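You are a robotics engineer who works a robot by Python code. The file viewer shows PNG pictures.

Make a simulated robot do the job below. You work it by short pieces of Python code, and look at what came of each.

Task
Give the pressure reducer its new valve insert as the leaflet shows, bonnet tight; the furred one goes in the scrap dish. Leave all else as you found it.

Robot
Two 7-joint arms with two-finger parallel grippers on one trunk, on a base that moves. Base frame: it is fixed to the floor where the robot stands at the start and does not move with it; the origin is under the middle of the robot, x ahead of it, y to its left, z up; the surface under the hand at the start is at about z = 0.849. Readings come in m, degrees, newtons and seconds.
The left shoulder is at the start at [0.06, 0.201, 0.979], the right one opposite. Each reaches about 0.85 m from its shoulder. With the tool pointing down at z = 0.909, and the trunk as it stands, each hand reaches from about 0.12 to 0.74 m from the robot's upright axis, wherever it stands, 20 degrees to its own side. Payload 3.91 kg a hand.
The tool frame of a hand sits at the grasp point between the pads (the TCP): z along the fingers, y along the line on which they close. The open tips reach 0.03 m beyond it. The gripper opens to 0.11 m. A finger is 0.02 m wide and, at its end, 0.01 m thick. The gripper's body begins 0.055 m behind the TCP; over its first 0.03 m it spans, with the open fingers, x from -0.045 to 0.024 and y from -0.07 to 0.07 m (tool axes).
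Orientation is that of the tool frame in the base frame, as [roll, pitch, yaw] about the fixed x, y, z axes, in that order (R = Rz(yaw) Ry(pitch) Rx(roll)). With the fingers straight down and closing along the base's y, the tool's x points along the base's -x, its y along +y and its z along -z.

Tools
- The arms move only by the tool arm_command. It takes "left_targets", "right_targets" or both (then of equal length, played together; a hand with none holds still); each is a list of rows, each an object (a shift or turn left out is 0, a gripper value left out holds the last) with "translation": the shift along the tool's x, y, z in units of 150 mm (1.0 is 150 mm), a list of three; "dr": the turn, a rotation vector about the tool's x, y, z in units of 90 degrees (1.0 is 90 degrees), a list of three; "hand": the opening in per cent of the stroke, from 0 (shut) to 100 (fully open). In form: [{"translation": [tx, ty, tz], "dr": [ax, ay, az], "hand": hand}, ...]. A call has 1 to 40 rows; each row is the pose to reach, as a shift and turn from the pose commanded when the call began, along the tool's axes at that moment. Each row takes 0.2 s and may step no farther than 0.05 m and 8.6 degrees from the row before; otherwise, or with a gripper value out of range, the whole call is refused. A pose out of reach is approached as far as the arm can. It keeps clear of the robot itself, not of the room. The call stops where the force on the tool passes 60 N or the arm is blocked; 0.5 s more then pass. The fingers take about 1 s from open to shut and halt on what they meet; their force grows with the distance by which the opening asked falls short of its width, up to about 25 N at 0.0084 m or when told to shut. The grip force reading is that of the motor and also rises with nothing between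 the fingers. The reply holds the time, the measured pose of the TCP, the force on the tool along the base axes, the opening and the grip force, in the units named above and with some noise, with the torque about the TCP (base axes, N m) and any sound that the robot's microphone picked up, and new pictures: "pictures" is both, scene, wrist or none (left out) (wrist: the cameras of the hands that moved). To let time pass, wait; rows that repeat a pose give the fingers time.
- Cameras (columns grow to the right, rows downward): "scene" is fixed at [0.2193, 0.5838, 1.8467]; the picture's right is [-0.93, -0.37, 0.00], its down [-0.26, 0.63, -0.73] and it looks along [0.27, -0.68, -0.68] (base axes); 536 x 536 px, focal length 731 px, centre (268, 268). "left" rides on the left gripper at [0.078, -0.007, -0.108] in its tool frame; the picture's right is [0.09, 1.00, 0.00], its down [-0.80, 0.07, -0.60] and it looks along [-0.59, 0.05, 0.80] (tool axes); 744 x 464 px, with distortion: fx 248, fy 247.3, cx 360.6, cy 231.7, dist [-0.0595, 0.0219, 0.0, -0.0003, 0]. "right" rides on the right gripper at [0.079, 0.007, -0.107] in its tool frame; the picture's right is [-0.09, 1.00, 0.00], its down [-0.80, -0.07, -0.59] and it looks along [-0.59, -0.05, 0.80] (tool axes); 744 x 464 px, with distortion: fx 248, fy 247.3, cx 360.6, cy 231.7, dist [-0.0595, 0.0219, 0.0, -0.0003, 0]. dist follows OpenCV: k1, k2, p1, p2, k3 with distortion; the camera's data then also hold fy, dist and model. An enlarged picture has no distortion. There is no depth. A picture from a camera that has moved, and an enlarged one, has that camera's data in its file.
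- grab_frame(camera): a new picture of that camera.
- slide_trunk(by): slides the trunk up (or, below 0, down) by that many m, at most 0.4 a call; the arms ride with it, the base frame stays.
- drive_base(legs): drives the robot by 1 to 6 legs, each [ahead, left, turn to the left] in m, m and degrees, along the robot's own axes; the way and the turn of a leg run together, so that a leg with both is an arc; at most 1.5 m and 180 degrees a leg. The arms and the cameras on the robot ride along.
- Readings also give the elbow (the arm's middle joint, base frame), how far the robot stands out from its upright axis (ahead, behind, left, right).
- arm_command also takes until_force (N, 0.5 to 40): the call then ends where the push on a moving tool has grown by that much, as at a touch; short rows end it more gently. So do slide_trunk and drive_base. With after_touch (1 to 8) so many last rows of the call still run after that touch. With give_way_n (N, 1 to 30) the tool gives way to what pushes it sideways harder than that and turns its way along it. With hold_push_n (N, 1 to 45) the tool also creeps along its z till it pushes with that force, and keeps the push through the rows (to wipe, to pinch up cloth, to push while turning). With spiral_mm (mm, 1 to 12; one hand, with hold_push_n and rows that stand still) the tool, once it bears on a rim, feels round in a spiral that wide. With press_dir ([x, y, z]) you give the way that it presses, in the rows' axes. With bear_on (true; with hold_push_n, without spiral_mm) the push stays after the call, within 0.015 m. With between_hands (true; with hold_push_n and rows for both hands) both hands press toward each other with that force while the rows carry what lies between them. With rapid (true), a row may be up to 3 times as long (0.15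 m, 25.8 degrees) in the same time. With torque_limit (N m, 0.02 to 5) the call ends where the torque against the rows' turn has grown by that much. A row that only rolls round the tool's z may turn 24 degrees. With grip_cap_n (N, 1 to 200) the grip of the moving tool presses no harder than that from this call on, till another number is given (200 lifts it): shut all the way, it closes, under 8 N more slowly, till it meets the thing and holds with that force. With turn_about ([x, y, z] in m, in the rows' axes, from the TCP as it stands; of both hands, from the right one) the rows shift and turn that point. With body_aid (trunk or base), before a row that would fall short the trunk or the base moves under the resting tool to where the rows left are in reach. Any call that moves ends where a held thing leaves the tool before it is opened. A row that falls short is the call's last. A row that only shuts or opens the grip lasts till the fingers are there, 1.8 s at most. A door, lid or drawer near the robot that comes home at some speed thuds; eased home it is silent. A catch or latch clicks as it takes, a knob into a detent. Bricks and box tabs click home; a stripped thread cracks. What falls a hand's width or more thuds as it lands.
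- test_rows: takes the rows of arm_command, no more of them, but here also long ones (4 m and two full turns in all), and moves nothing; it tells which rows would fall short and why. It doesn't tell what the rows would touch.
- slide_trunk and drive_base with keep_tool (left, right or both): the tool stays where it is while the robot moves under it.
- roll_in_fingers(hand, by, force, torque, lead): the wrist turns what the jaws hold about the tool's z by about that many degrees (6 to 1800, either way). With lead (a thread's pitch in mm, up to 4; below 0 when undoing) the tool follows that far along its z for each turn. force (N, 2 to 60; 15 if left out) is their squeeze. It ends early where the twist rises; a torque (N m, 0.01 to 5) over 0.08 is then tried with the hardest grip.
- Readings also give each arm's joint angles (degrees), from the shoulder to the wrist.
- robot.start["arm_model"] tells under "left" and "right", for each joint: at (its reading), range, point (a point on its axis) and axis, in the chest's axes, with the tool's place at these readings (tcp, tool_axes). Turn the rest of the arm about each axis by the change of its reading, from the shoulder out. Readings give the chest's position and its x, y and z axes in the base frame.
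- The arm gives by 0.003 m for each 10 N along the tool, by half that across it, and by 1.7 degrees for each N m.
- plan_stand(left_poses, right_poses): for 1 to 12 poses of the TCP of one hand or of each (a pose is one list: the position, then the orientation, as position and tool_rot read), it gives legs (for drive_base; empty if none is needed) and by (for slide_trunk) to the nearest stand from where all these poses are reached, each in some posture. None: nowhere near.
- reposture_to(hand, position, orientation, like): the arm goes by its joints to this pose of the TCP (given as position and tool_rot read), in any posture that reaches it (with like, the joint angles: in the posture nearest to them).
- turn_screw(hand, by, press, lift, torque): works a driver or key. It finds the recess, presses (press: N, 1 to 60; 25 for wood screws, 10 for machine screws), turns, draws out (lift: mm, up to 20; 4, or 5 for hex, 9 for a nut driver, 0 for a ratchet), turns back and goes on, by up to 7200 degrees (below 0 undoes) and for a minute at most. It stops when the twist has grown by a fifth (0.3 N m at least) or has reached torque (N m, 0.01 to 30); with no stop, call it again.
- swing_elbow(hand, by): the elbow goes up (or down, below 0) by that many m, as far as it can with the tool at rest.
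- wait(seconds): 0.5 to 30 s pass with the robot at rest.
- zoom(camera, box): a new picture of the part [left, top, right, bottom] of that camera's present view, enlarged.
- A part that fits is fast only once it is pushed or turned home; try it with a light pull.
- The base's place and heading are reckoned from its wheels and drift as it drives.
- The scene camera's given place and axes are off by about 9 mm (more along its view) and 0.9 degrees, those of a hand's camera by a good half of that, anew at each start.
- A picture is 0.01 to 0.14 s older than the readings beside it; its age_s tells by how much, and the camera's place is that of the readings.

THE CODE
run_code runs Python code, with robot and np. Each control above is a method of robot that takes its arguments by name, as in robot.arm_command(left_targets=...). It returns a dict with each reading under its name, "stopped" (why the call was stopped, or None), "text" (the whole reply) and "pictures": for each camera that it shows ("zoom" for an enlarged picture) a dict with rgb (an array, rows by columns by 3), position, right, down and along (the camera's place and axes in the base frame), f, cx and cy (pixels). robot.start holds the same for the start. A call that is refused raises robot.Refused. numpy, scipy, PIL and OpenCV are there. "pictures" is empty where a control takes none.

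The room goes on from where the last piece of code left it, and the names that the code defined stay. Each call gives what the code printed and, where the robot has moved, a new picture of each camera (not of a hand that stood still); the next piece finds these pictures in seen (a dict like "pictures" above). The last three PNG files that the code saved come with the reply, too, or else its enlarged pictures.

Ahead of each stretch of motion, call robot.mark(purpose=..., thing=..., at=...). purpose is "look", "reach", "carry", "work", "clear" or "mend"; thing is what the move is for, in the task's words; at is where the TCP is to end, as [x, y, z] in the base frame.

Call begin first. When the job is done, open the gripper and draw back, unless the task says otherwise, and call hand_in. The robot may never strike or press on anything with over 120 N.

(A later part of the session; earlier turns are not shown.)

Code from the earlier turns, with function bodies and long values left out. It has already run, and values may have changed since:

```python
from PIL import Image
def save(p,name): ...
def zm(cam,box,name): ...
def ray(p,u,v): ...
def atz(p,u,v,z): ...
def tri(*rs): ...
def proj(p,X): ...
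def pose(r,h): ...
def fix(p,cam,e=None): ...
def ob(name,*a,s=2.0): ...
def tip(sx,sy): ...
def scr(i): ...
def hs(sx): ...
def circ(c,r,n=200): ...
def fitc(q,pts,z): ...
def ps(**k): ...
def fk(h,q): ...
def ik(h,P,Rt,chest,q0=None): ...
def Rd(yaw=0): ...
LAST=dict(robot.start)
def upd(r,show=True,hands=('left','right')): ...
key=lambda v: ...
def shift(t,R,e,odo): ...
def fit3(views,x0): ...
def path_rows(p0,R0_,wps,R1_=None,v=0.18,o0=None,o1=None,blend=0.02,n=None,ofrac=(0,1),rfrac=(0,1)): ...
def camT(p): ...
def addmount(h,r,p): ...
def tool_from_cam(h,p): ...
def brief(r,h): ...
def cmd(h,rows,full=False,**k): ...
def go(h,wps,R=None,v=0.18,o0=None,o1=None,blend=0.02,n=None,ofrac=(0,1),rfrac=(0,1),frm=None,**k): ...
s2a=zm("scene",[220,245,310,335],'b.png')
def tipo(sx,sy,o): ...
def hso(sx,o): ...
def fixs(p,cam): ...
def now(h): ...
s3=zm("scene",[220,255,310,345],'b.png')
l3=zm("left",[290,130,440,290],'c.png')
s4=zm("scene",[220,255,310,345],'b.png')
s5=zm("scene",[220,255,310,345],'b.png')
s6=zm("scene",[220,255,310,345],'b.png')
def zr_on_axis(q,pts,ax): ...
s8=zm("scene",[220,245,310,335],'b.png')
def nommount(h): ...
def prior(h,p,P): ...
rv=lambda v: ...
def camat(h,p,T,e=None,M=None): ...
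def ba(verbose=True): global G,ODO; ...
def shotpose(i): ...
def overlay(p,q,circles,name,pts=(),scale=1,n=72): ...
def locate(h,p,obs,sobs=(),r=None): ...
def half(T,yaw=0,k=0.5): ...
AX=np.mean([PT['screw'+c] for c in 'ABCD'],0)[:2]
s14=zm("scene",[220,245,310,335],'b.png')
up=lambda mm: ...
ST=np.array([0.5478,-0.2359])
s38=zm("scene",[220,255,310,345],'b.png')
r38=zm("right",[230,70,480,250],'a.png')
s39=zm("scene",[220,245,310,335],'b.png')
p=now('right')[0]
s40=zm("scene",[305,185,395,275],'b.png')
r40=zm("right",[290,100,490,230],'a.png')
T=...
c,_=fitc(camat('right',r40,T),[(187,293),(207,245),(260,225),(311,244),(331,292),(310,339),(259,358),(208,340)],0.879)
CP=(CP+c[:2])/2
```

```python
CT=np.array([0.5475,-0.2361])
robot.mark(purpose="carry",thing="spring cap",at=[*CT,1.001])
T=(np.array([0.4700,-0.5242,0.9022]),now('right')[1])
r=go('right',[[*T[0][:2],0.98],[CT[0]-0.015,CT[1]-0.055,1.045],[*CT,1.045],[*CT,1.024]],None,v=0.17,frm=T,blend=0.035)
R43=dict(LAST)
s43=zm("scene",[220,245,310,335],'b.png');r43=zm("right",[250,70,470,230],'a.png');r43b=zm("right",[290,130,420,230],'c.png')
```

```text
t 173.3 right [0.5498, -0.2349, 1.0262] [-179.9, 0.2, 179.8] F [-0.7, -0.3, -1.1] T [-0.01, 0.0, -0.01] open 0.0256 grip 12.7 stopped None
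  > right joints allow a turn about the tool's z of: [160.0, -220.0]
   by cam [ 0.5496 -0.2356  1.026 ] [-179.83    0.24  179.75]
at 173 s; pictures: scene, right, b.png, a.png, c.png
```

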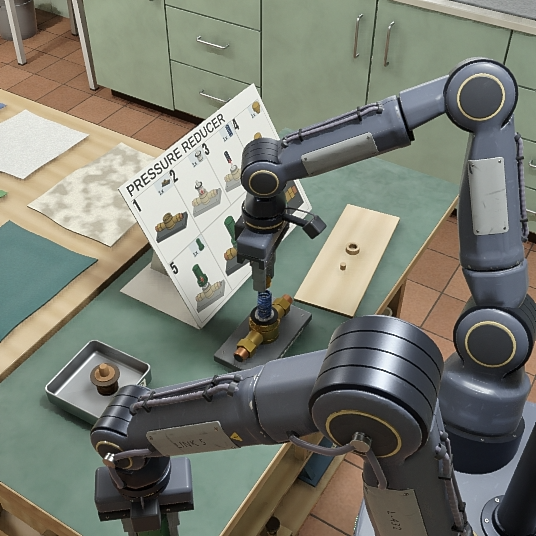

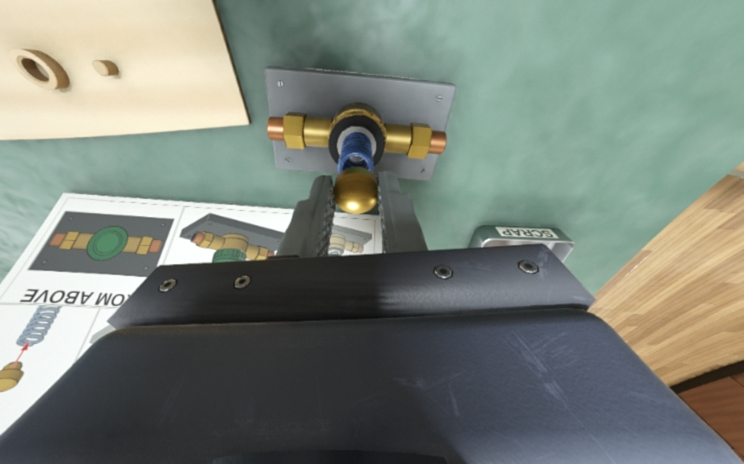

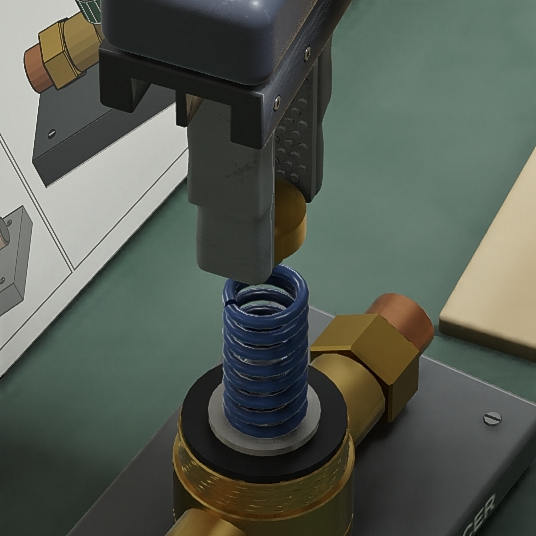

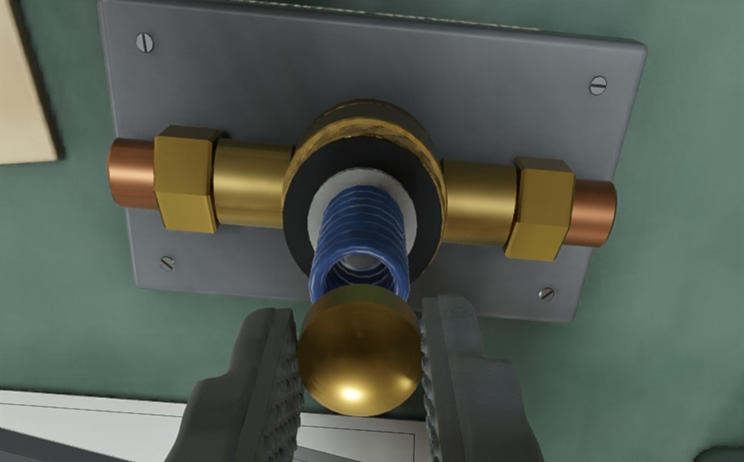

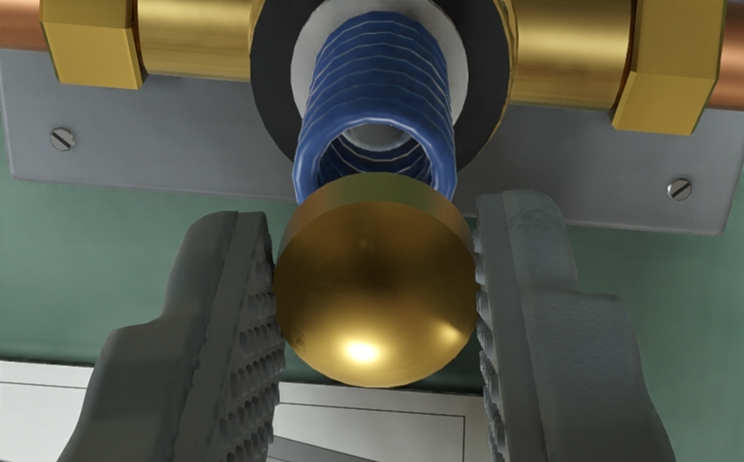

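```python
T=locate('right',r43,[(r43,'screwA',145,43),(r43,'screwC',598,85),(r43,'screwD',167,263),(r43,'screwB',546,294)],[(s43,scr(3),277,103),(s43,scr(2),307,54)])
r=go('right',[[*CT,1.021],[*CT,1.0]],None,v=0.022,frm=T,blend=0.002,until_force=4)
R44=dict(LAST)
s44=zm("scene",[220,245,310,335],'b.png');r44=zm("right",[290,130,420,230],'a.png')
Image.fromarray(np.hstack([np.asarray(p['rgb'])[210:450,170:360] for p in (s8,s44)]).astype(np.uint8)).resize((760,480),Image.LANCZOS).save('c.png')
```

```text
fix [ 0.5493 -0.2353  1.0263] [-179.88    0.24  179.79] corr [-0.4  0.   0.2] max px 0.8
t 175.8 right [0.545, -0.2367, 1.0019] [-179.9, 0.1, 179.8] F [0.3, 1.0, -0.7] T [-0.02, -0.01, -0.03] open 0.0256 grip 11.9 stopped stopped in row 10 (right hand): the force on the tool changed by as much as was asked; the commanded pose now lies on the row's line, as far along as the tool got
  > right joints allow a turn about the tool's z of: [160.0, -220.0]
  > stopped in row 10 (right hand): the force on the tool changed by as much as was asked; the commanded pose now lies on the row's line, as far along as the tool got
   by cam [ 0.5454 -0.2368  1.0028] [-179.67    0.05  179.8 ]
at 176 s; pictures: scene, right, b.png, a.png, c.png
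```

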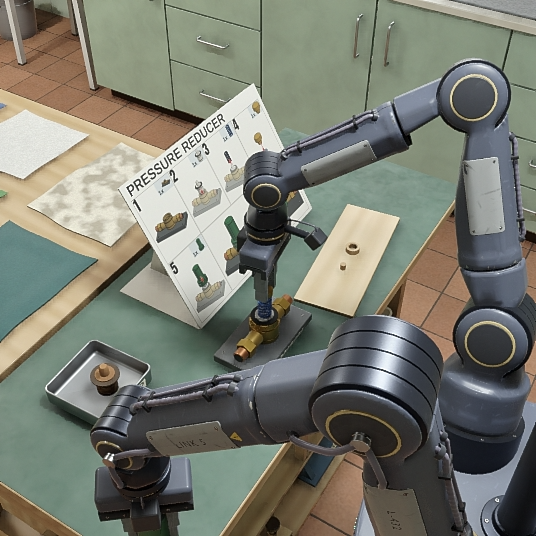

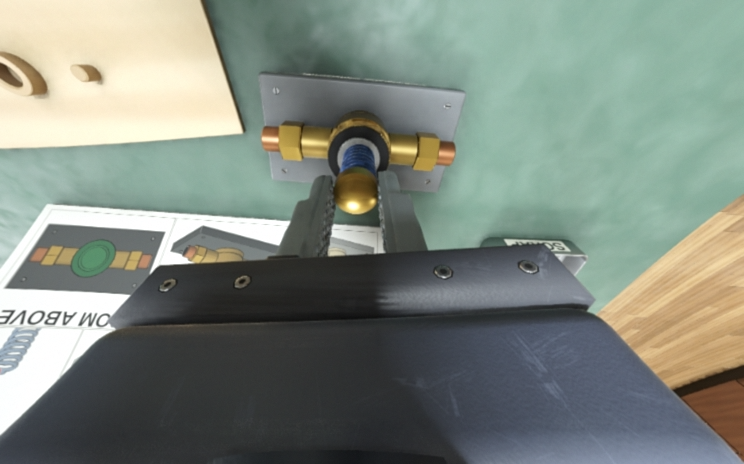

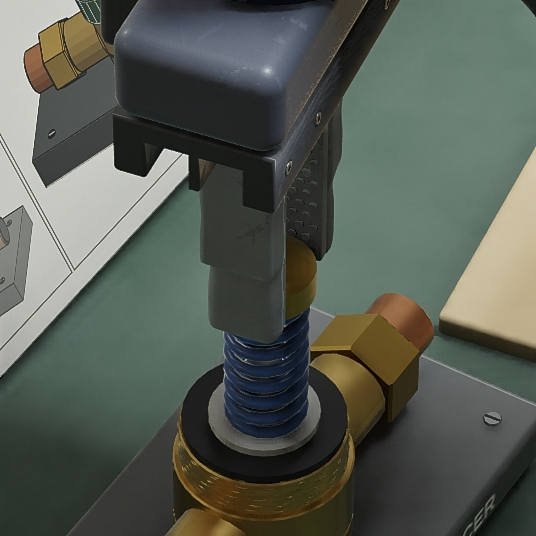

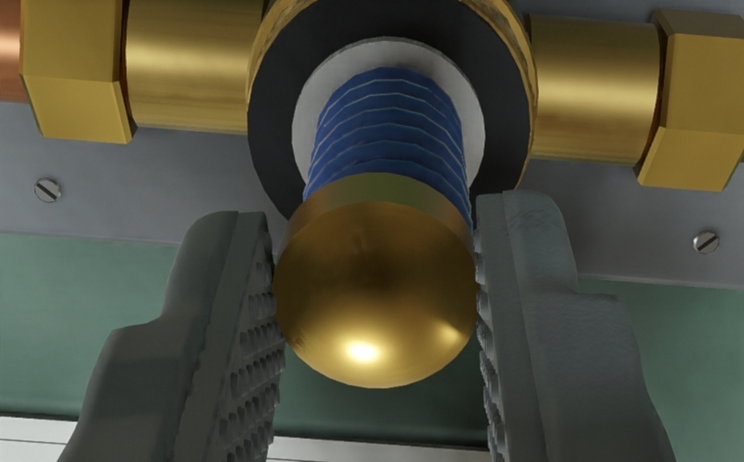

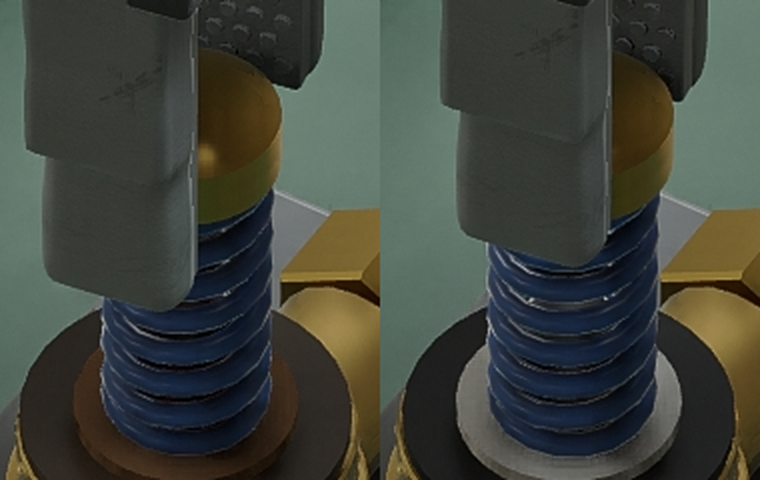

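```python
p,Rn=now('right');d=(Rn.T@np.array([0.0014,0.0007,-0.0006])/0.15).tolist()
r=cmd('right',[{"translation":d},{"translation":d}])
s45=zm("scene",[220,245,310,335],'c.png')
RP=np.array([0.43,-0.49,1.10])
robot.mark(purpose="clear",thing="spring cap",at=RP.tolist())
r=cmd('right',[{"hand":0.042/0.11*100}])
r45=zm("right",[290,130,420,230],'a.png')
p=now('right')[0]
r=go('right',[[*p[:2],1.06],RP],None,v=0.18,blend=0.03)
s46=zm("scene",[220,255,310,345],'b.png')
Image.fromarray(np.hstack([np.asarray(p['rgb'])[160:450,160:370] for p in (s6,s46)]).astype(np.uint8)).resize((840,580),Image.LANCZOS).save('b.png')
r46=zm("right",[470,120,700,280],'c.png')
```

```text
t 176.2 right [0.5477, -0.2352, 1.0029] [-179.9, 0.2, 179.8] F [0.1, -0.3, 1.5] T [0.0, 0.07, 0.03] open 0.0256 grip 12.3 stopped None
  > right joints allow a turn about the tool's z of: [160.0, -220.0]
   by cam [ 0.5481 -0.235   1.0039] [-179.9     0.19  179.86]
t 177.0 right [0.5474, -0.2348, 1.0013] [-179.9, 0.1, 179.8] F [0.1, -0.2, 0.5] T [-0.01, 0.03, 0.03] open 0.0416 grip 0.1 stopped None
  > right joints allow a turn about the tool's z of: [160.0, -220.0]
   by cam [ 0.5469 -0.2351  1.0017] [-179.73   -0.03  179.82]
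t 180.5 right [0.4311, -0.4902, 1.0993] [180.0, 0.1, 179.7] F [0.1, -0.8, 0.5] T [-0.01, -0.01, 0.01] open 0.0416 grip 0.0 stopped None
  > right joints allow a turn about the tool's z of: [200.0, -140.0]
   by cam [ 0.4297 -0.4919  1.1   ] [179.92   0.11 179.82]
at 180 s; pictures: scene, right, a.png, b.png, c.png
```

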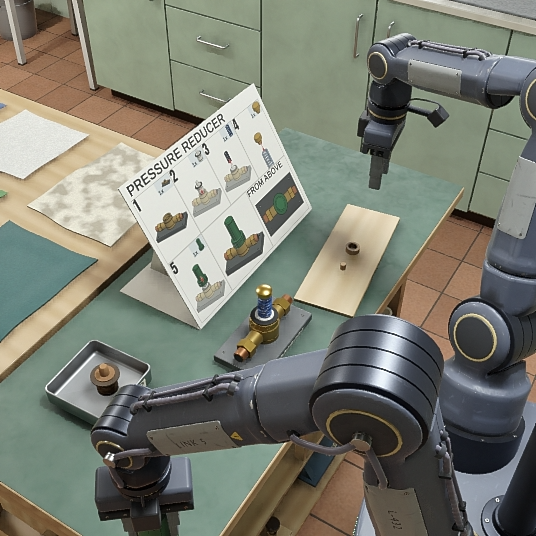

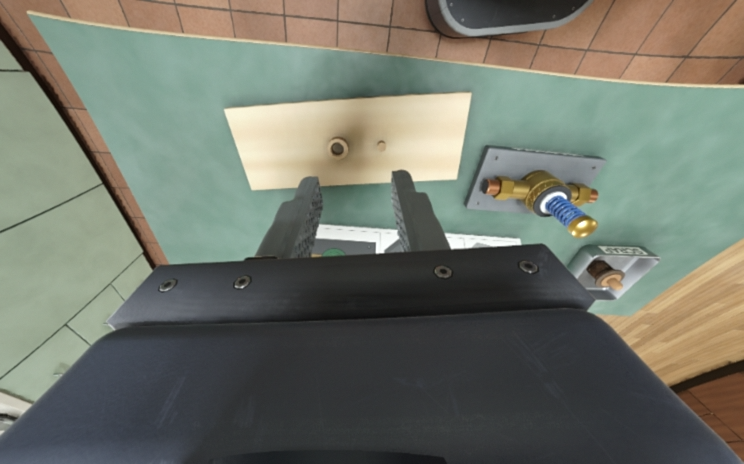

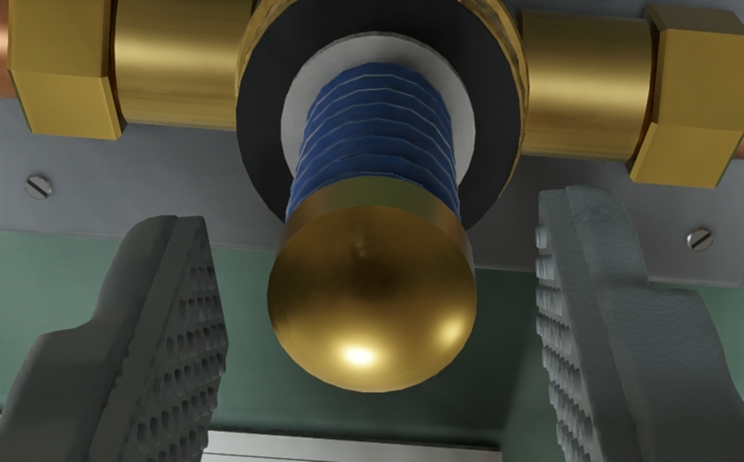

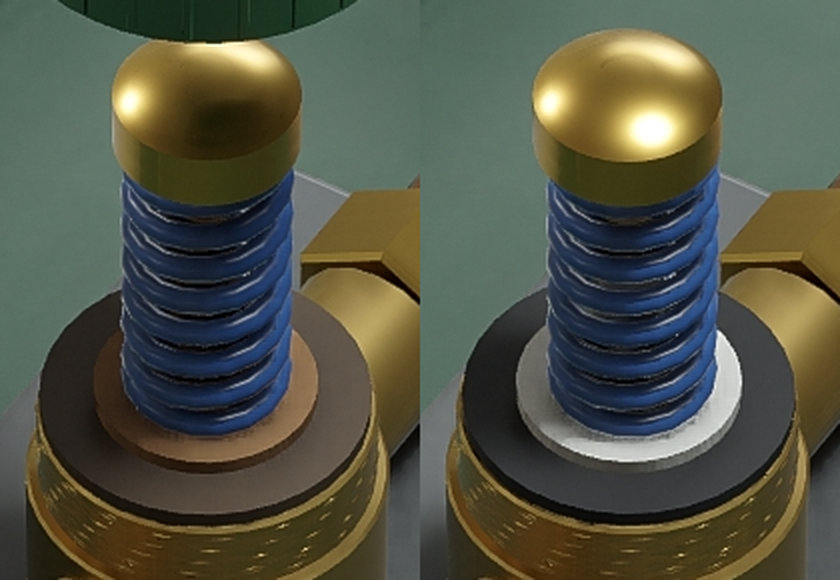

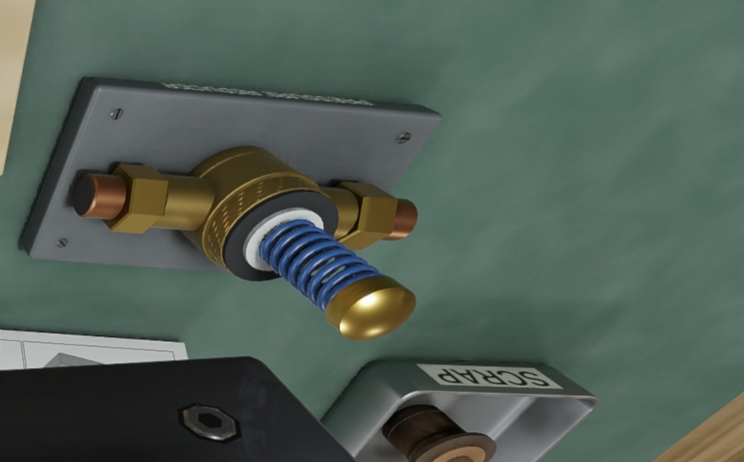

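```python
robot.mark(purpose="carry",thing="bonnet",at=[*AX,0.972])
p0,R0_=now('left')
rows=path_rows(p0,R0_,[[0.538,-0.06,1.072],[*AX,1.072],[*AX,1.05]],None,v=0.2,blend=0.07)
t=robot.test_rows(left_targets=rows)['text'];print(t)
if 'every row' in t:
    r=cmd('left',rows);print(r['left_joint angles'],r['left_elbow'])
    R47=dict(LAST)
    s47=zm("scene",[220,235,310,325],'b.png');l47=zm("left",[270,40,480,200],'a.png');l47b=zm("left",[290,130,440,290],'c.png')
```

```text
every row is in reach
t 185.2 left [0.5472, -0.2368, 1.0487] [179.9, -0.5, -60.1] F [-0.1, 0.6, -1.7] T [0.02, 0.0, -0.01] open 0.0397 grip 24.3 stopped None
  > left joints allow a turn about the tool's z of: [360.0, -10.0]
   by cam [ 0.548  -0.2366  1.05  ] [179.76  -0.41 -60.  ]
[-62.2, 66.1, -30.5, 47.6, 14.0, 84.7, 162.0] [0.3159, -0.0219, 1.2811]
at 185 s; pictures: scene, left, b.png, a.png, c.png
```

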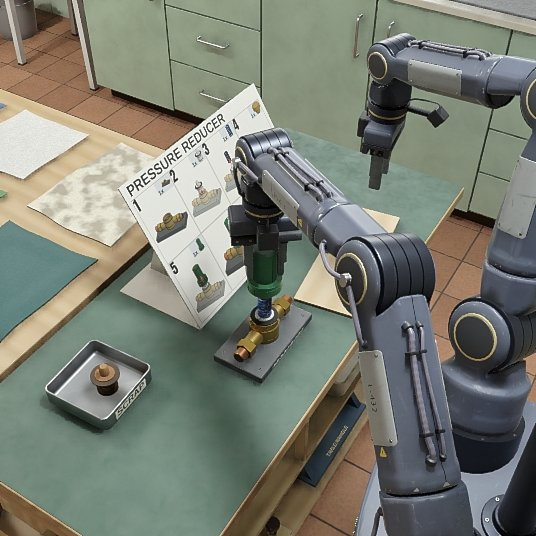

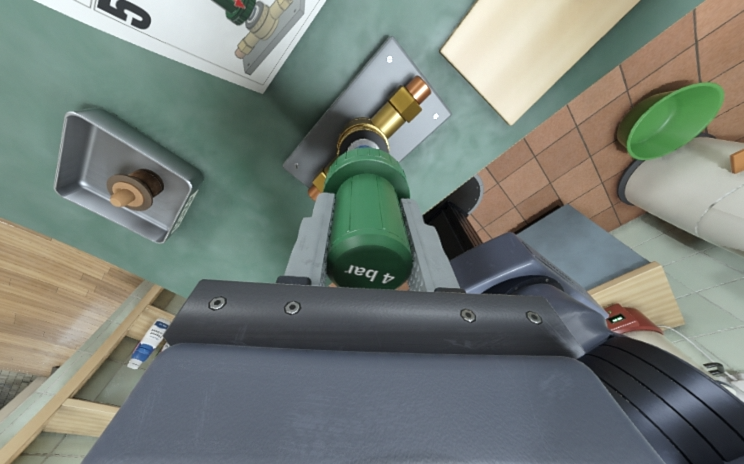

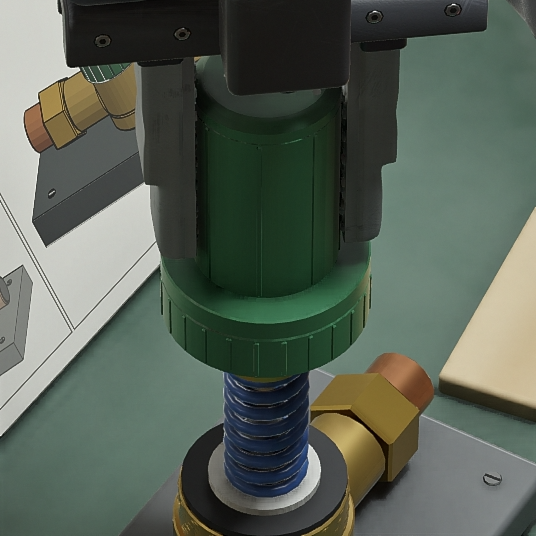

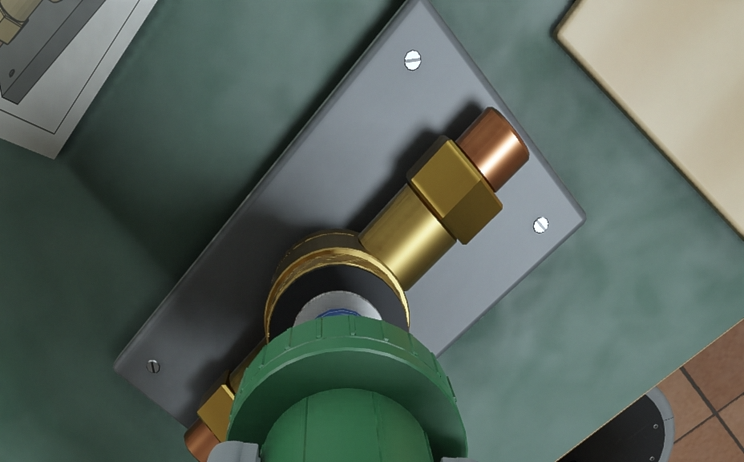

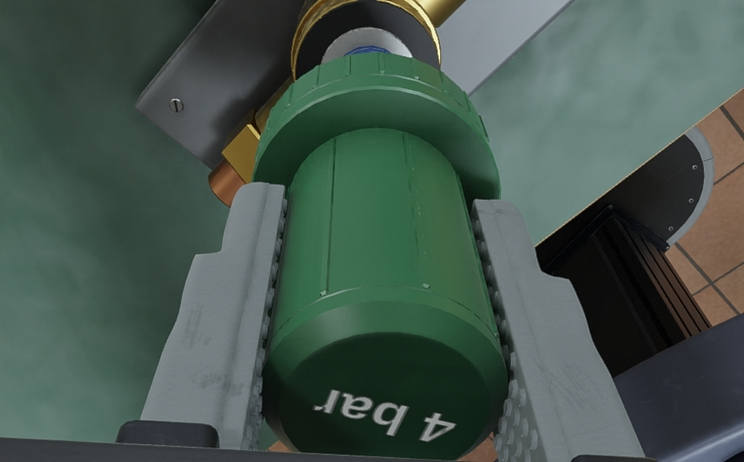

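```python
bscr=lambda i:(lambda g:scr(i)(g)*[-1,1,1])
T=locate('left',l47,[(l47,'screwD',413,60.5),(l47,'screwA',541,225),(l47,'screwB',153,367)],[(s47,bscr(0),102,41),(s47,bscr(1),182,34),(s47,bscr(2),374,17),(s47,bscr(3),453,10)])
ql=camat('left',l47b,T);qs=fix(s47,'scene')
colL=[(262,155),(285,120),(325,96),(372,87),(420,92),(462,115),(490,155),(499,190)]
colS=[(163,282),(185,305),(225,319),(265,323),(310,316),(345,298),(367,270)]
print('collar top',fit3([(ql,colL),(qs,colS)],[*AX,1.009,0.029]))
nkL=[(300,162),(335,137),(375,128),(415,135),(450,160)]
nkS=[(198,265),(215,285),(265,297),(315,285),(336,262)]
print('neck',fit3([(ql,nkL),(qs,nkS)],[*AX,1.009,0.02]))
topL=[(289,420),(300,375),(340,342),(385,332),(435,343),(472,378),(483,420)]
for z in (1.073,1.074,1.075): print('top',z,fitc(ql,topL,z))
print('when it came off',shotpose(7)[0],shotpose(7)[0]+shotpose(7)[1]@[0,0,0.05],'now',T[0]+T[1]@[0,0,0.05])
print('orig collar',fit3([(camat('left',l3,shotpose(5)),[(252,180),(270,135),(310,100),(372,86),(430,95),(475,128),(499,180)]),(fix(s2a,'scene'),[(165,420),(185,452),(225,470),(265,474),(305,469),(343,449),(362,418)])],[*AX,0.924,0.029]))
```

```text
fix [ 0.5478 -0.2358  1.0491] [179.82  -0.44 -60.05] corr [ 0.   0.8 -0.5] max px 0.8
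collar top (array([ 0.5483, -0.2356,  1.0099,  0.03  ]), np.float64(0.0011806763548077408))
neck (array([ 0.5479, -0.2363,  1.011 ,  0.021 ]), np.float64(0.0004993100406769611))
top 1.073 (array([ 0.5464, -0.234 ,  0.0163]), np.float64(0.0007565249655228472))
top 1.074 (array([ 0.547 , -0.2348,  0.0161]), np.float64(0.0007474787316638209))
top 1.075 (array([ 0.5476, -0.2356,  0.0159]), np.float64(0.0007384324978039775))
when it came off [ 0.5469 -0.2362  0.9769] [ 0.5476 -0.236   0.9269] now [ 0.5478 -0.2362  0.9991]
orig collar (array([ 0.5483, -0.2358,  0.9237,  0.0296]), np.float64(0.0007196192432863749))
at 185 s; pictures: none, as the robot has not moved
```

```python
r=go('left',[[*AX,1.04],[*AX,0.9685]],half(T,120,0.7),v=0.03,frm=T,rfrac=(0,0.3),until_force=4)
R48=dict(LAST)
s48=zm("scene",[220,255,310,345],'b.png');l48=zm("left",[260,40,490,210],'a.png');r48=zm("right",[490,140,620,240],'c.png')
```

```text
t 189.8 left [0.5477, -0.2354, 0.9725] [-179.9, -0.2, -60.0] F [0.6, 2.2, -0.6] T [-0.06, -0.07, -0.02] open 0.0396 grip 24.4 stopped stopped in row 20 (left hand): the force on the tool changed by as much as was asked; the commanded pose now lies on the row's line, as far along as the tool got
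  > left joints allow a turn about the tool's z of: [360.0, -20.0]
  > stopped in row 20 (left hand): the force on the tool changed by as much as was asked; the commanded pose now lies on the row's line, as far along as the tool got
   by cam [ 0.5475 -0.2354  0.9724] [179.96  -0.26 -60.  ]
at 190 s; pictures: scene, left, b.png, a.png, c.png
```

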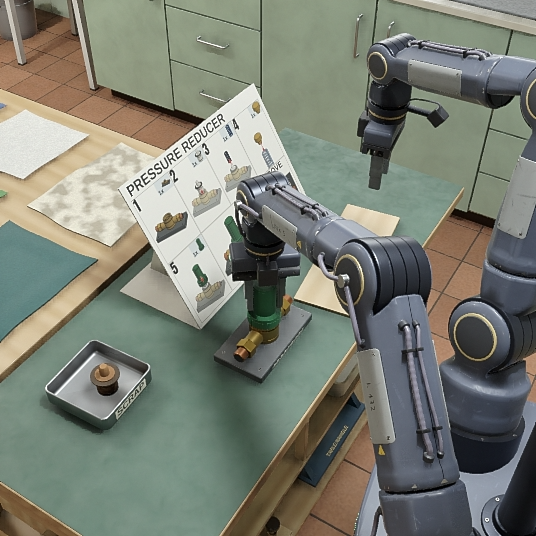

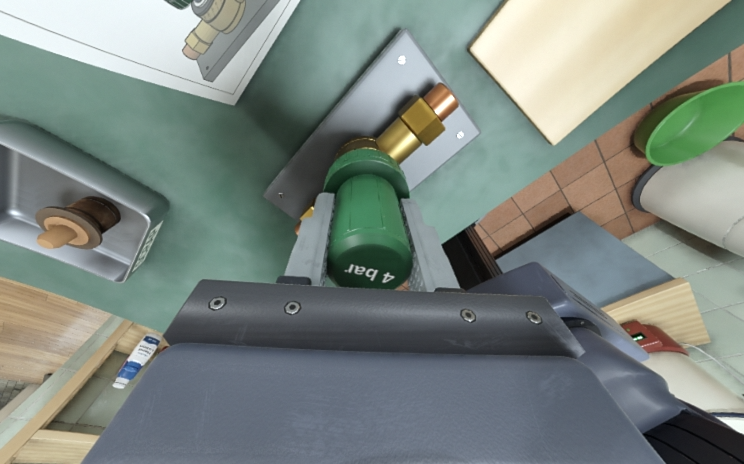

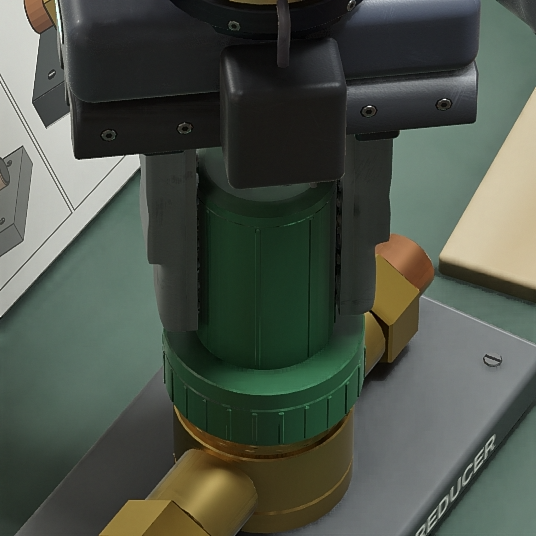

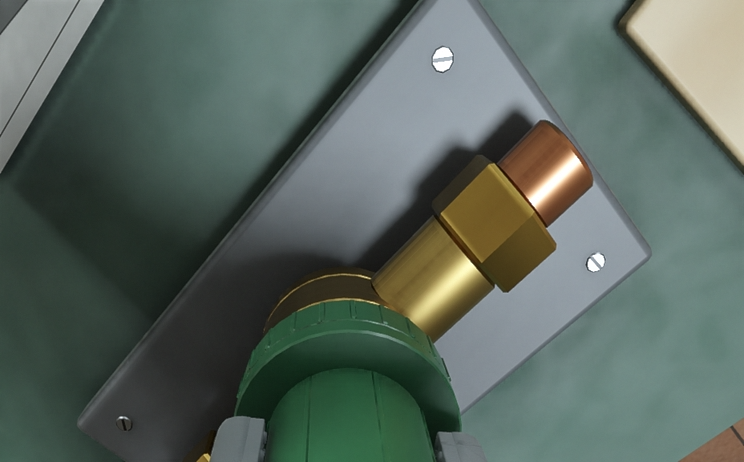

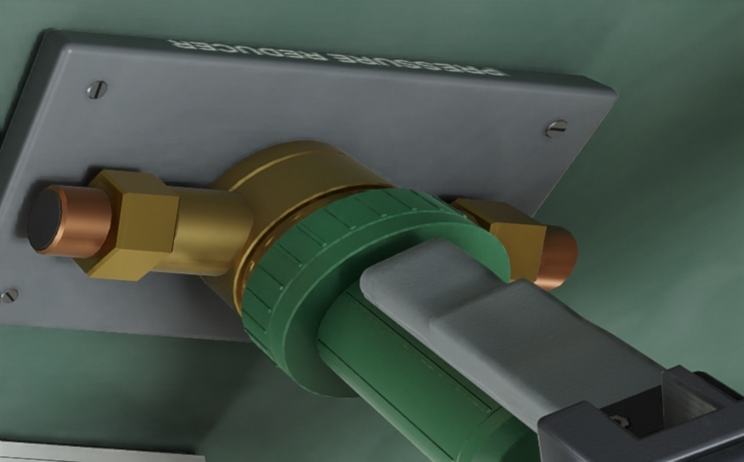

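```python
robot.mark(purpose="work",thing="bonnet",at=[*AX,0.964])
def turnrows(deg,step=16,dz=0.0):
    n=int(np.ceil(abs(deg)/step))+2;w=np.ones(n);w[[0,-1]]=0.3;w[[1,-2]]=0.7;u=np.cumsum(w)/w.sum()
    return [{"dr":[0,0,float(deg*a/90)],"translation":[0,0,float(dz*a/0.15)]} for a in u]
rows=[{},{}]+turnrows(210)
print(robot.test_rows(left_targets=turnrows(210))['text'])
r=cmd('left',[{"dr":[0,0,0]}]*2+turnrows(210),full=True,hold_push_n=6,torque_limit=0.4)
s49=zm("scene",[220,255,310,345],'b.png');r49=zm("right",[490,140,620,240],'c.png')
def strip(ps,name,box=(330,500,150,380),k=2):
    a=np.hstack([np.asarray(p['rgb'])[box[0]:box[1],box[2]:box[3]] for p in ps]).astype(np.uint8)
    Image.fromarray(a).resize((a.shape[1]*k,a.shape[0]*k),Image.LANCZOS).save(name)
def edge(p):
    a=np.asarray(p['rgb']).astype(float);g=(a[:,:,1]-a[:,:,0])/(a.sum(2)+1);o=[]
    for u in range(255,300):
        col=g[400:500,u];i=np.where(col>0.03)[0].max();o.append(400+i+(col[i]-0.03)/(col[i]-col[i+1]))
    return round(float(np.mean(o)),2)
print([edge(p) for p in (s3,s4,s5,s48,s49)])
```

```text
every row is in reach
t: 193.8
left_position: [0.548, -0.2357, 0.9712]
left_tool_rot: [179.9, -0.1, 90.4]
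left_ft_force: [2.5, -2.0, 4.8]
left_wrist_torque: [0.13, 0.07, 0.03]
left_opening: 0.0396
left_grip_force: 24.4
left_joint angles: [-44.0, 67.4, 11.8, 55.3, -24.5, 75.4, -29.5]
left_elbow: [0.3951, 0.0283, 1.2551]
right_position: [0.4311, -0.4902, 1.0993]
right_tool_rot: [180.0, 0.1, 179.8]
right_ft_force: [-0.1, -0.3, -0.3]
right_wrist_torque: [-0.01, 0.01, 0.01]
right_opening: 0.0416
right_grip_force: 0.0
right_joint angles: [28.6, -0.4, -5.1, 92.8, -17.1, 76.6, -31.1]
right_elbow: [0.168, -0.3277, 1.3762]
left joints allow a turn about the tool's z of: [150.0, -230.0]
trunk travel left (down, up): [-0.503, 0.087]
robot x, y, heading: [0.1064, -0.0191, -0.3]
stands out: [0.493, 0.287, 0.297, 0.532]
chest position: [0.1125, -0.0164, 1.0591]
chest axes: [[1.0, 0.0002, -0.0015], [-0.0002, 1.0, 0.0016], [0.0015, -0.0016, 1.0]]
   by cam [ 0.5472 -0.2349  0.9713] [179.96  -0.16  90.36]
Traceback (most recent call last):
  File "code65", line 17, in <module>
    print([edge(p) for p in (s3,s4,s5,s48,s49)])
           ~~~~^^^
  File "code65", line 15, in edge
    col=g[400:500,u];i=np.where(col>0.03)[0].max();o.append(400+i+(col[i]-0.03)/(col[i]-col[i+1]))
                       ~~~~~~~~~~~~~~~~~~~~~~~~~^^
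ValueError: zero-size array to reduction operation maximum which has no identity
at 194 s; pictures: scene, left, b.png, c.png
```

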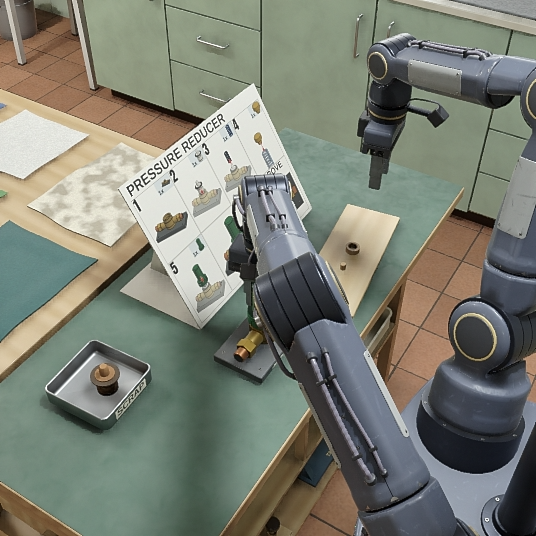

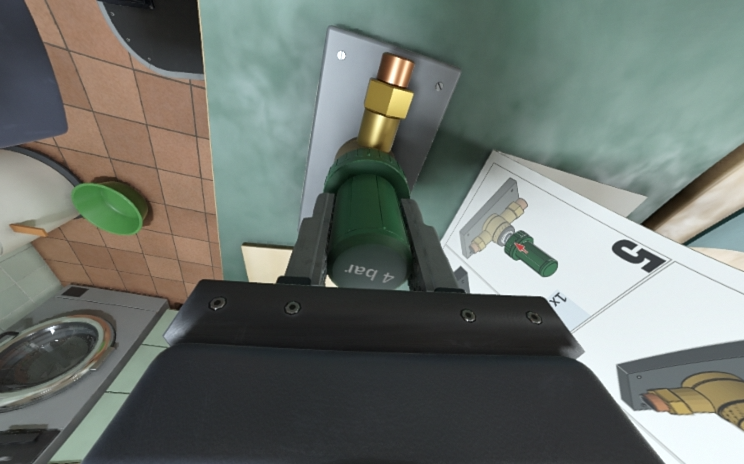

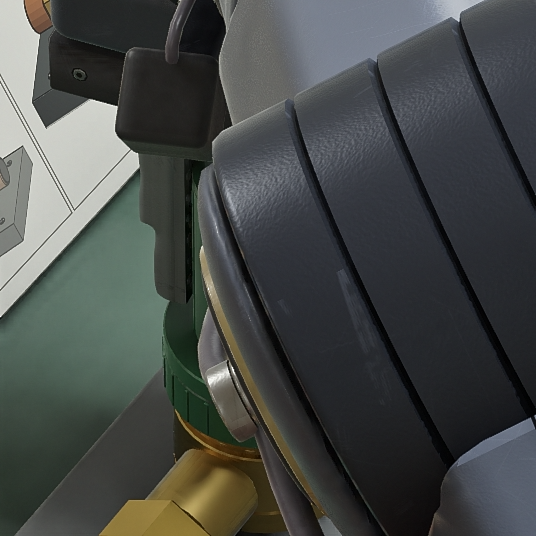

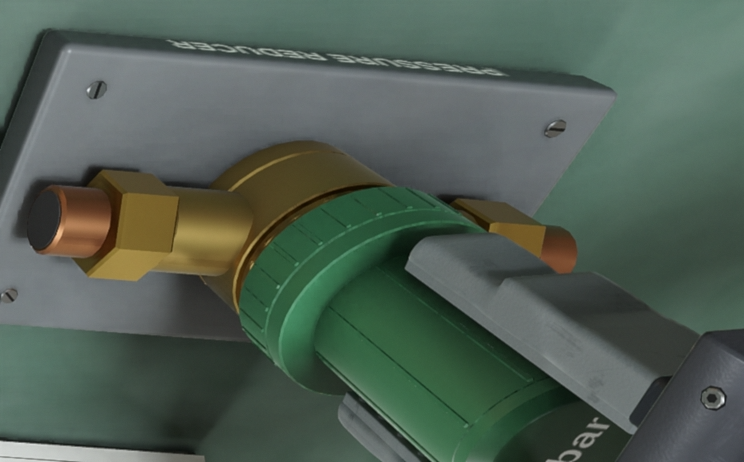

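```python
r=upd(robot.roll_in_fingers(hand='left',by=1500,force=25,lead=2.0,torque=0.3))
R50=dict(LAST)
s50=zm("scene",[220,255,310,345],'b.png');r50=zm("right",[490,140,620,240],'c.png');l50=zm("left",[290,130,440,290],'a.png')
```

```text
t: 246.9
left_position: [0.5475, -0.2353, 0.9639]
left_tool_rot: [-180.0, -0.5, 120.2]
left_ft_force: [0.5, -0.2, -0.2]
left_mean force: [0.77, -0.17, -0.14]
left_wrist_torque: [-0.01, -0.02, -0.01]
left_opening: 0.061
left_grip_force: 0.0
left_joint angles: [-48.8, 67.5, 0.6, 55.3, -14.1, 73.5, -4.6]
left_elbow: [0.3774, 0.0097, 1.2622]
right_position: [0.4312, -0.4904, 1.099]
right_tool_rot: [180.0, 0.1, 179.8]
right_ft_force: [-0.5, -0.1, 0.3]
right_mean force: [-0.05, -0.16, -0.05]
right_wrist_torque: [0.03, 0.01, 0.01]
right_opening: 0.0416
right_grip_force: 0.1
right_joint angles: [28.6, -0.4, -5.1, 92.7, -17.1, 76.6, -31.1]
right_elbow: [0.168, -0.3277, 1.3762]
trunk travel left (down, up): [-0.503, 0.087]
robot x, y, heading: [0.1064, -0.0191, -0.3]
stands out: [0.498, 0.287, 0.297, 0.532]
chest position: [0.1125, -0.0165, 1.0591]
chest axes: [[1.0, 0.0002, -0.0015], [-0.0002, 1.0, 0.0017], [0.0015, -0.0017, 1.0]]
fingers rolled: 1212.0
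strokes: 10
stopped: the twist at the wrist rose to the torque asked for
at 247 s; pictures: scene, left, b.png, c.png, a.png
```

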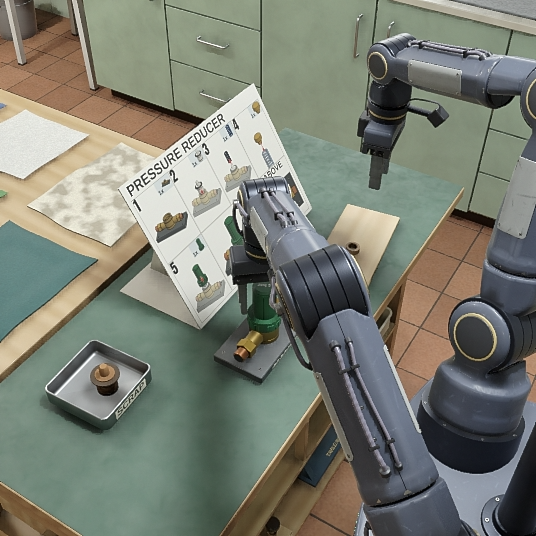

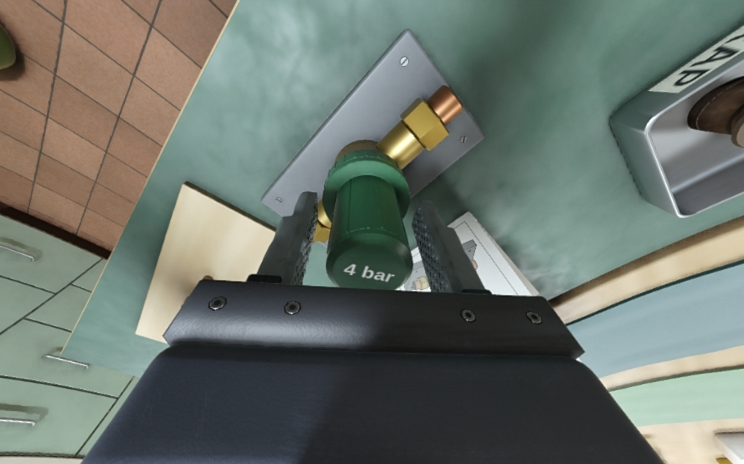

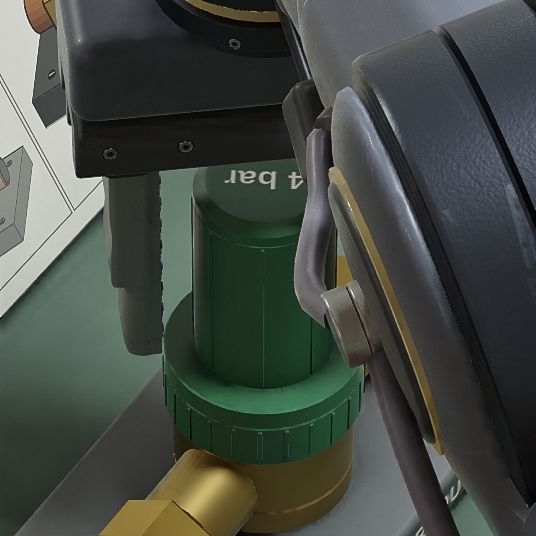

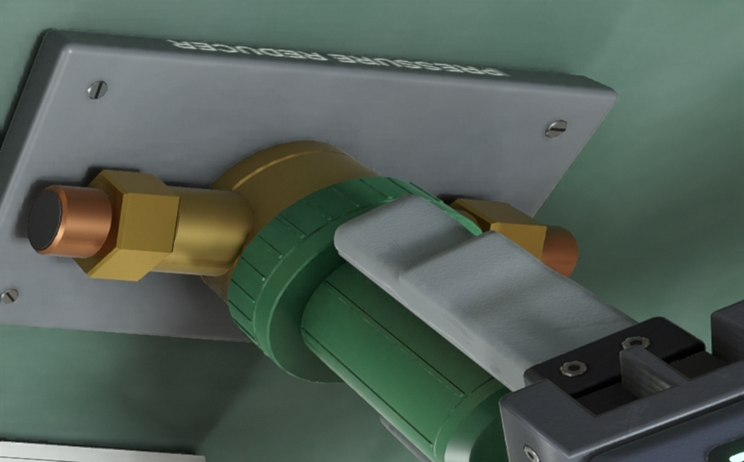

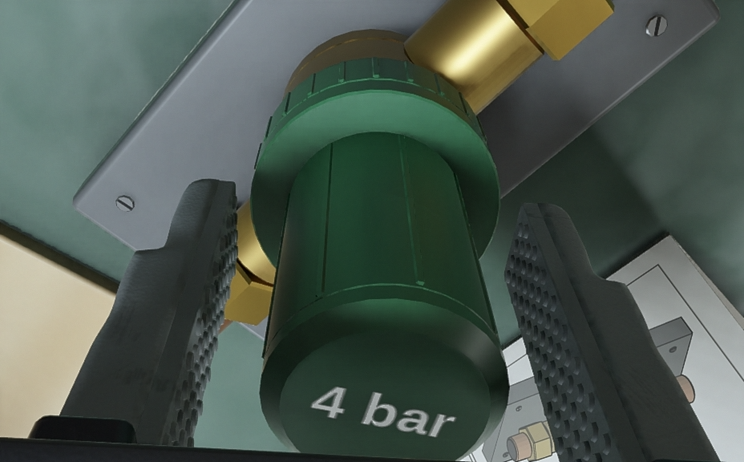

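```python
print([edge(p) for p in (s3,s4,s5,s48,s50)])
strip([s3,s50],'b.png',box=(370,500,150,380),k=2)
def label(p,T,a,b):
    q=camat('left',p,T);d=atz(q,*b,0.9895)-atz(q,*a,0.9895);return round(float(np.degrees(np.arctan2(d[1],d[0]))),1)
print(label(l3,shotpose(5),(438,415),(334,395)),label(l50,now('left'),(328,418),(432,438)))
```

```text
[462.92, 458.23, 431.54, 444.59, 462.91]
-100.1 19.4
at 247 s; pictures: b.png
```

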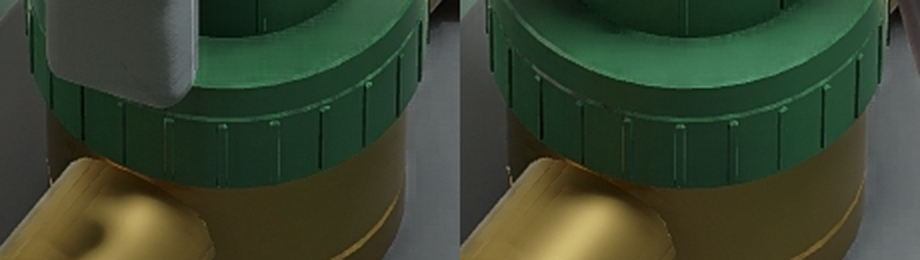

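```python
robot.mark(purpose="work",thing="bonnet",at=[*AX,0.964])
r=cmd('left',[{"hand":0}])
l51=zm("left",[290,130,440,290],'c.png');T51=now('left')
r=cmd('left',[{"dr":[0,0,0.6*i/90]} for i in range(1,21)],torque_limit=0.6)
s52=zm("scene",[220,255,310,345],'b.png');l52=zm("left",[290,130,440,290],'a.png')
print(edge(s50),edge(s52))
```

```text
t 247.8 left [0.5478, -0.2355, 0.9642] [-179.9, -0.4, 120.4] F [1.5, -2.6, 2.2] T [0.39, 0.15, 0.13] open 0.04 grip 25.0 stopped None
  > left joints allow a turn about the tool's z of: [180.0, -200.0]
   by cam [ 0.5486 -0.2342  0.9645] [179.97  -0.47 120.41]
t 250.7 left [0.5477, -0.2355, 0.9641] [180.0, -0.6, 115.9] F [0.4, 1.4, 0.0] T [-0.02, -0.03, -0.17] open 0.04 grip 24.9 stopped stopped in row 11 (left hand): the torque grew by the amount asked; the commanded pose is now the measured one
  > left joints allow a turn about the tool's z of: [180.0, -200.0]
  > stopped in row 11 (left hand): the torque grew by the amount asked; the commanded pose is now the measured one
   by cam [ 0.5473 -0.2351  0.9649] [-179.99   -0.51  115.95]
462.91 462.92
at 251 s; pictures: scene, left, c.png, b.png, a.png
```

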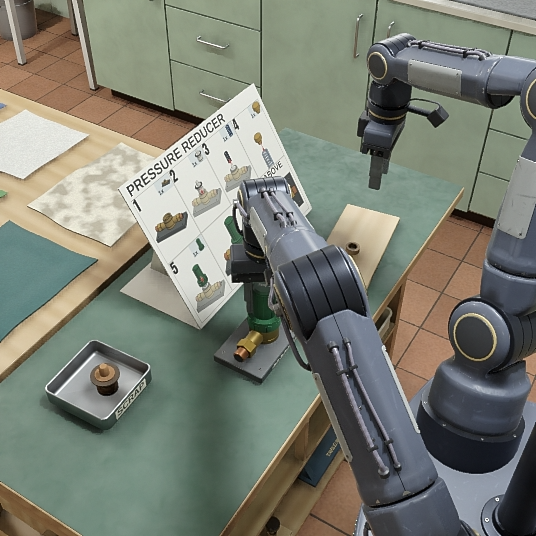

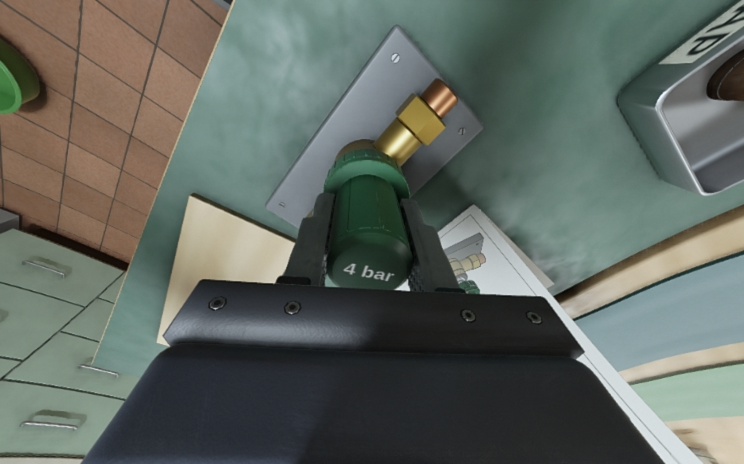

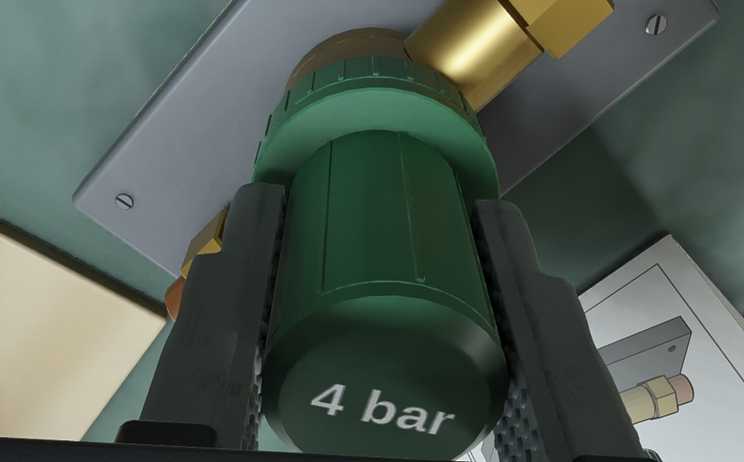

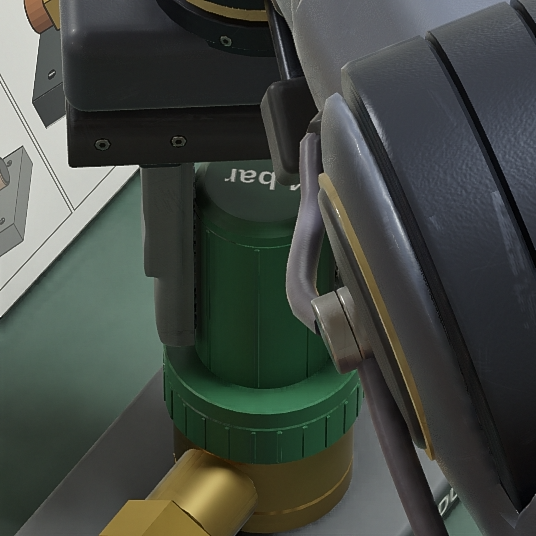

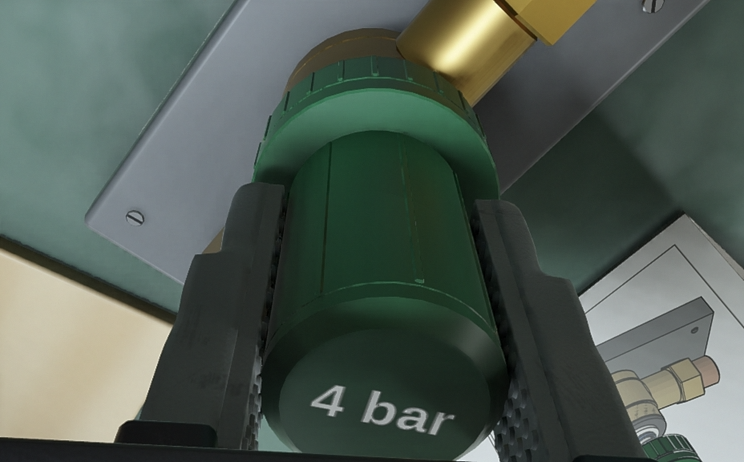

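```python
LP=np.array([0.50,0.12,1.07])
robot.mark(purpose="clear",thing="bonnet",at=LP.tolist())
r=cmd('left',[{"hand":0.07/0.11*100}])
p0,R0_=now('left')
rows=path_rows(p0,R0_,[[*p0[:2],1.07],LP],None,v=0.2,blend=0.035)
t=robot.test_rows(left_targets=rows)['text'];print(t)
if 'every row' in t: r=cmd('left',rows,full=True)
s53=zm("scene",[205,260,325,390],'a.png');r53=zm("right",[450,120,690,310],'b.png');s53b=zm("scene",[35,325,165,445],'c.png')
```

```text
t 251.4 left [0.5479, -0.2357, 0.9644] [180.0, -0.5, 116.3] F [-0.4, 0.2, 0.9] T [0.02, -0.02, 0.01] open 0.0703 grip 0.0 stopped None
  > left joints allow a turn about the tool's z of: [180.0, -200.0]
   by cam [ 0.5466 -0.2362  0.9647] [-179.93   -0.56  116.37]
every row is in reach
t: 256.0
left_position: [0.501, 0.1188, 1.0687]
left_tool_rot: [-180.0, -0.5, 116.5]
left_ft_force: [-0.7, 0.2, -0.2]
left_wrist_torque: [-0.01, 0.03, 0.01]
left_opening: 0.0703
left_grip_force: 0.0
left_joint angles: [-25.9, 14.3, -4.1, 104.3, -19.0, 70.6, -33.9]
left_elbow: [0.2459, 0.2634, 1.377]
right_position: [0.4302, -0.4908, 1.0994]
right_tool_rot: [180.0, 0.1, 179.8]
right_ft_force: [-1.3, -0.3, 0.6]
right_wrist_torque: [0.01, 0.05, 0.0]
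right_opening: 0.0416
right_grip_force: 0.1
right_joint angles: [28.6, -0.2, -5.1, 92.6, -17.0, 76.6, -31.2]
right_elbow: [0.1694, -0.3311, 1.3775]
left joints allow a turn about the tool's z of: [140.0, -280.0]
trunk travel left (down, up): [-0.503, 0.087]
robot x, y, heading: [0.1064, -0.0191, -0.3]
stands out: [0.452, 0.287, 0.348, 0.532]
chest position: [0.113, -0.0161, 1.0586]
chest axes: [[1.0, 0.0002, -0.0012], [-0.0002, 1.0, 0.0006], [0.0012, -0.0006, 1.0]]
   by cam [0.5015 0.121  1.0683] [179.99  -0.5  116.5 ]
at 256 s; pictures: scene, left, a.png, b.png, c.png
```

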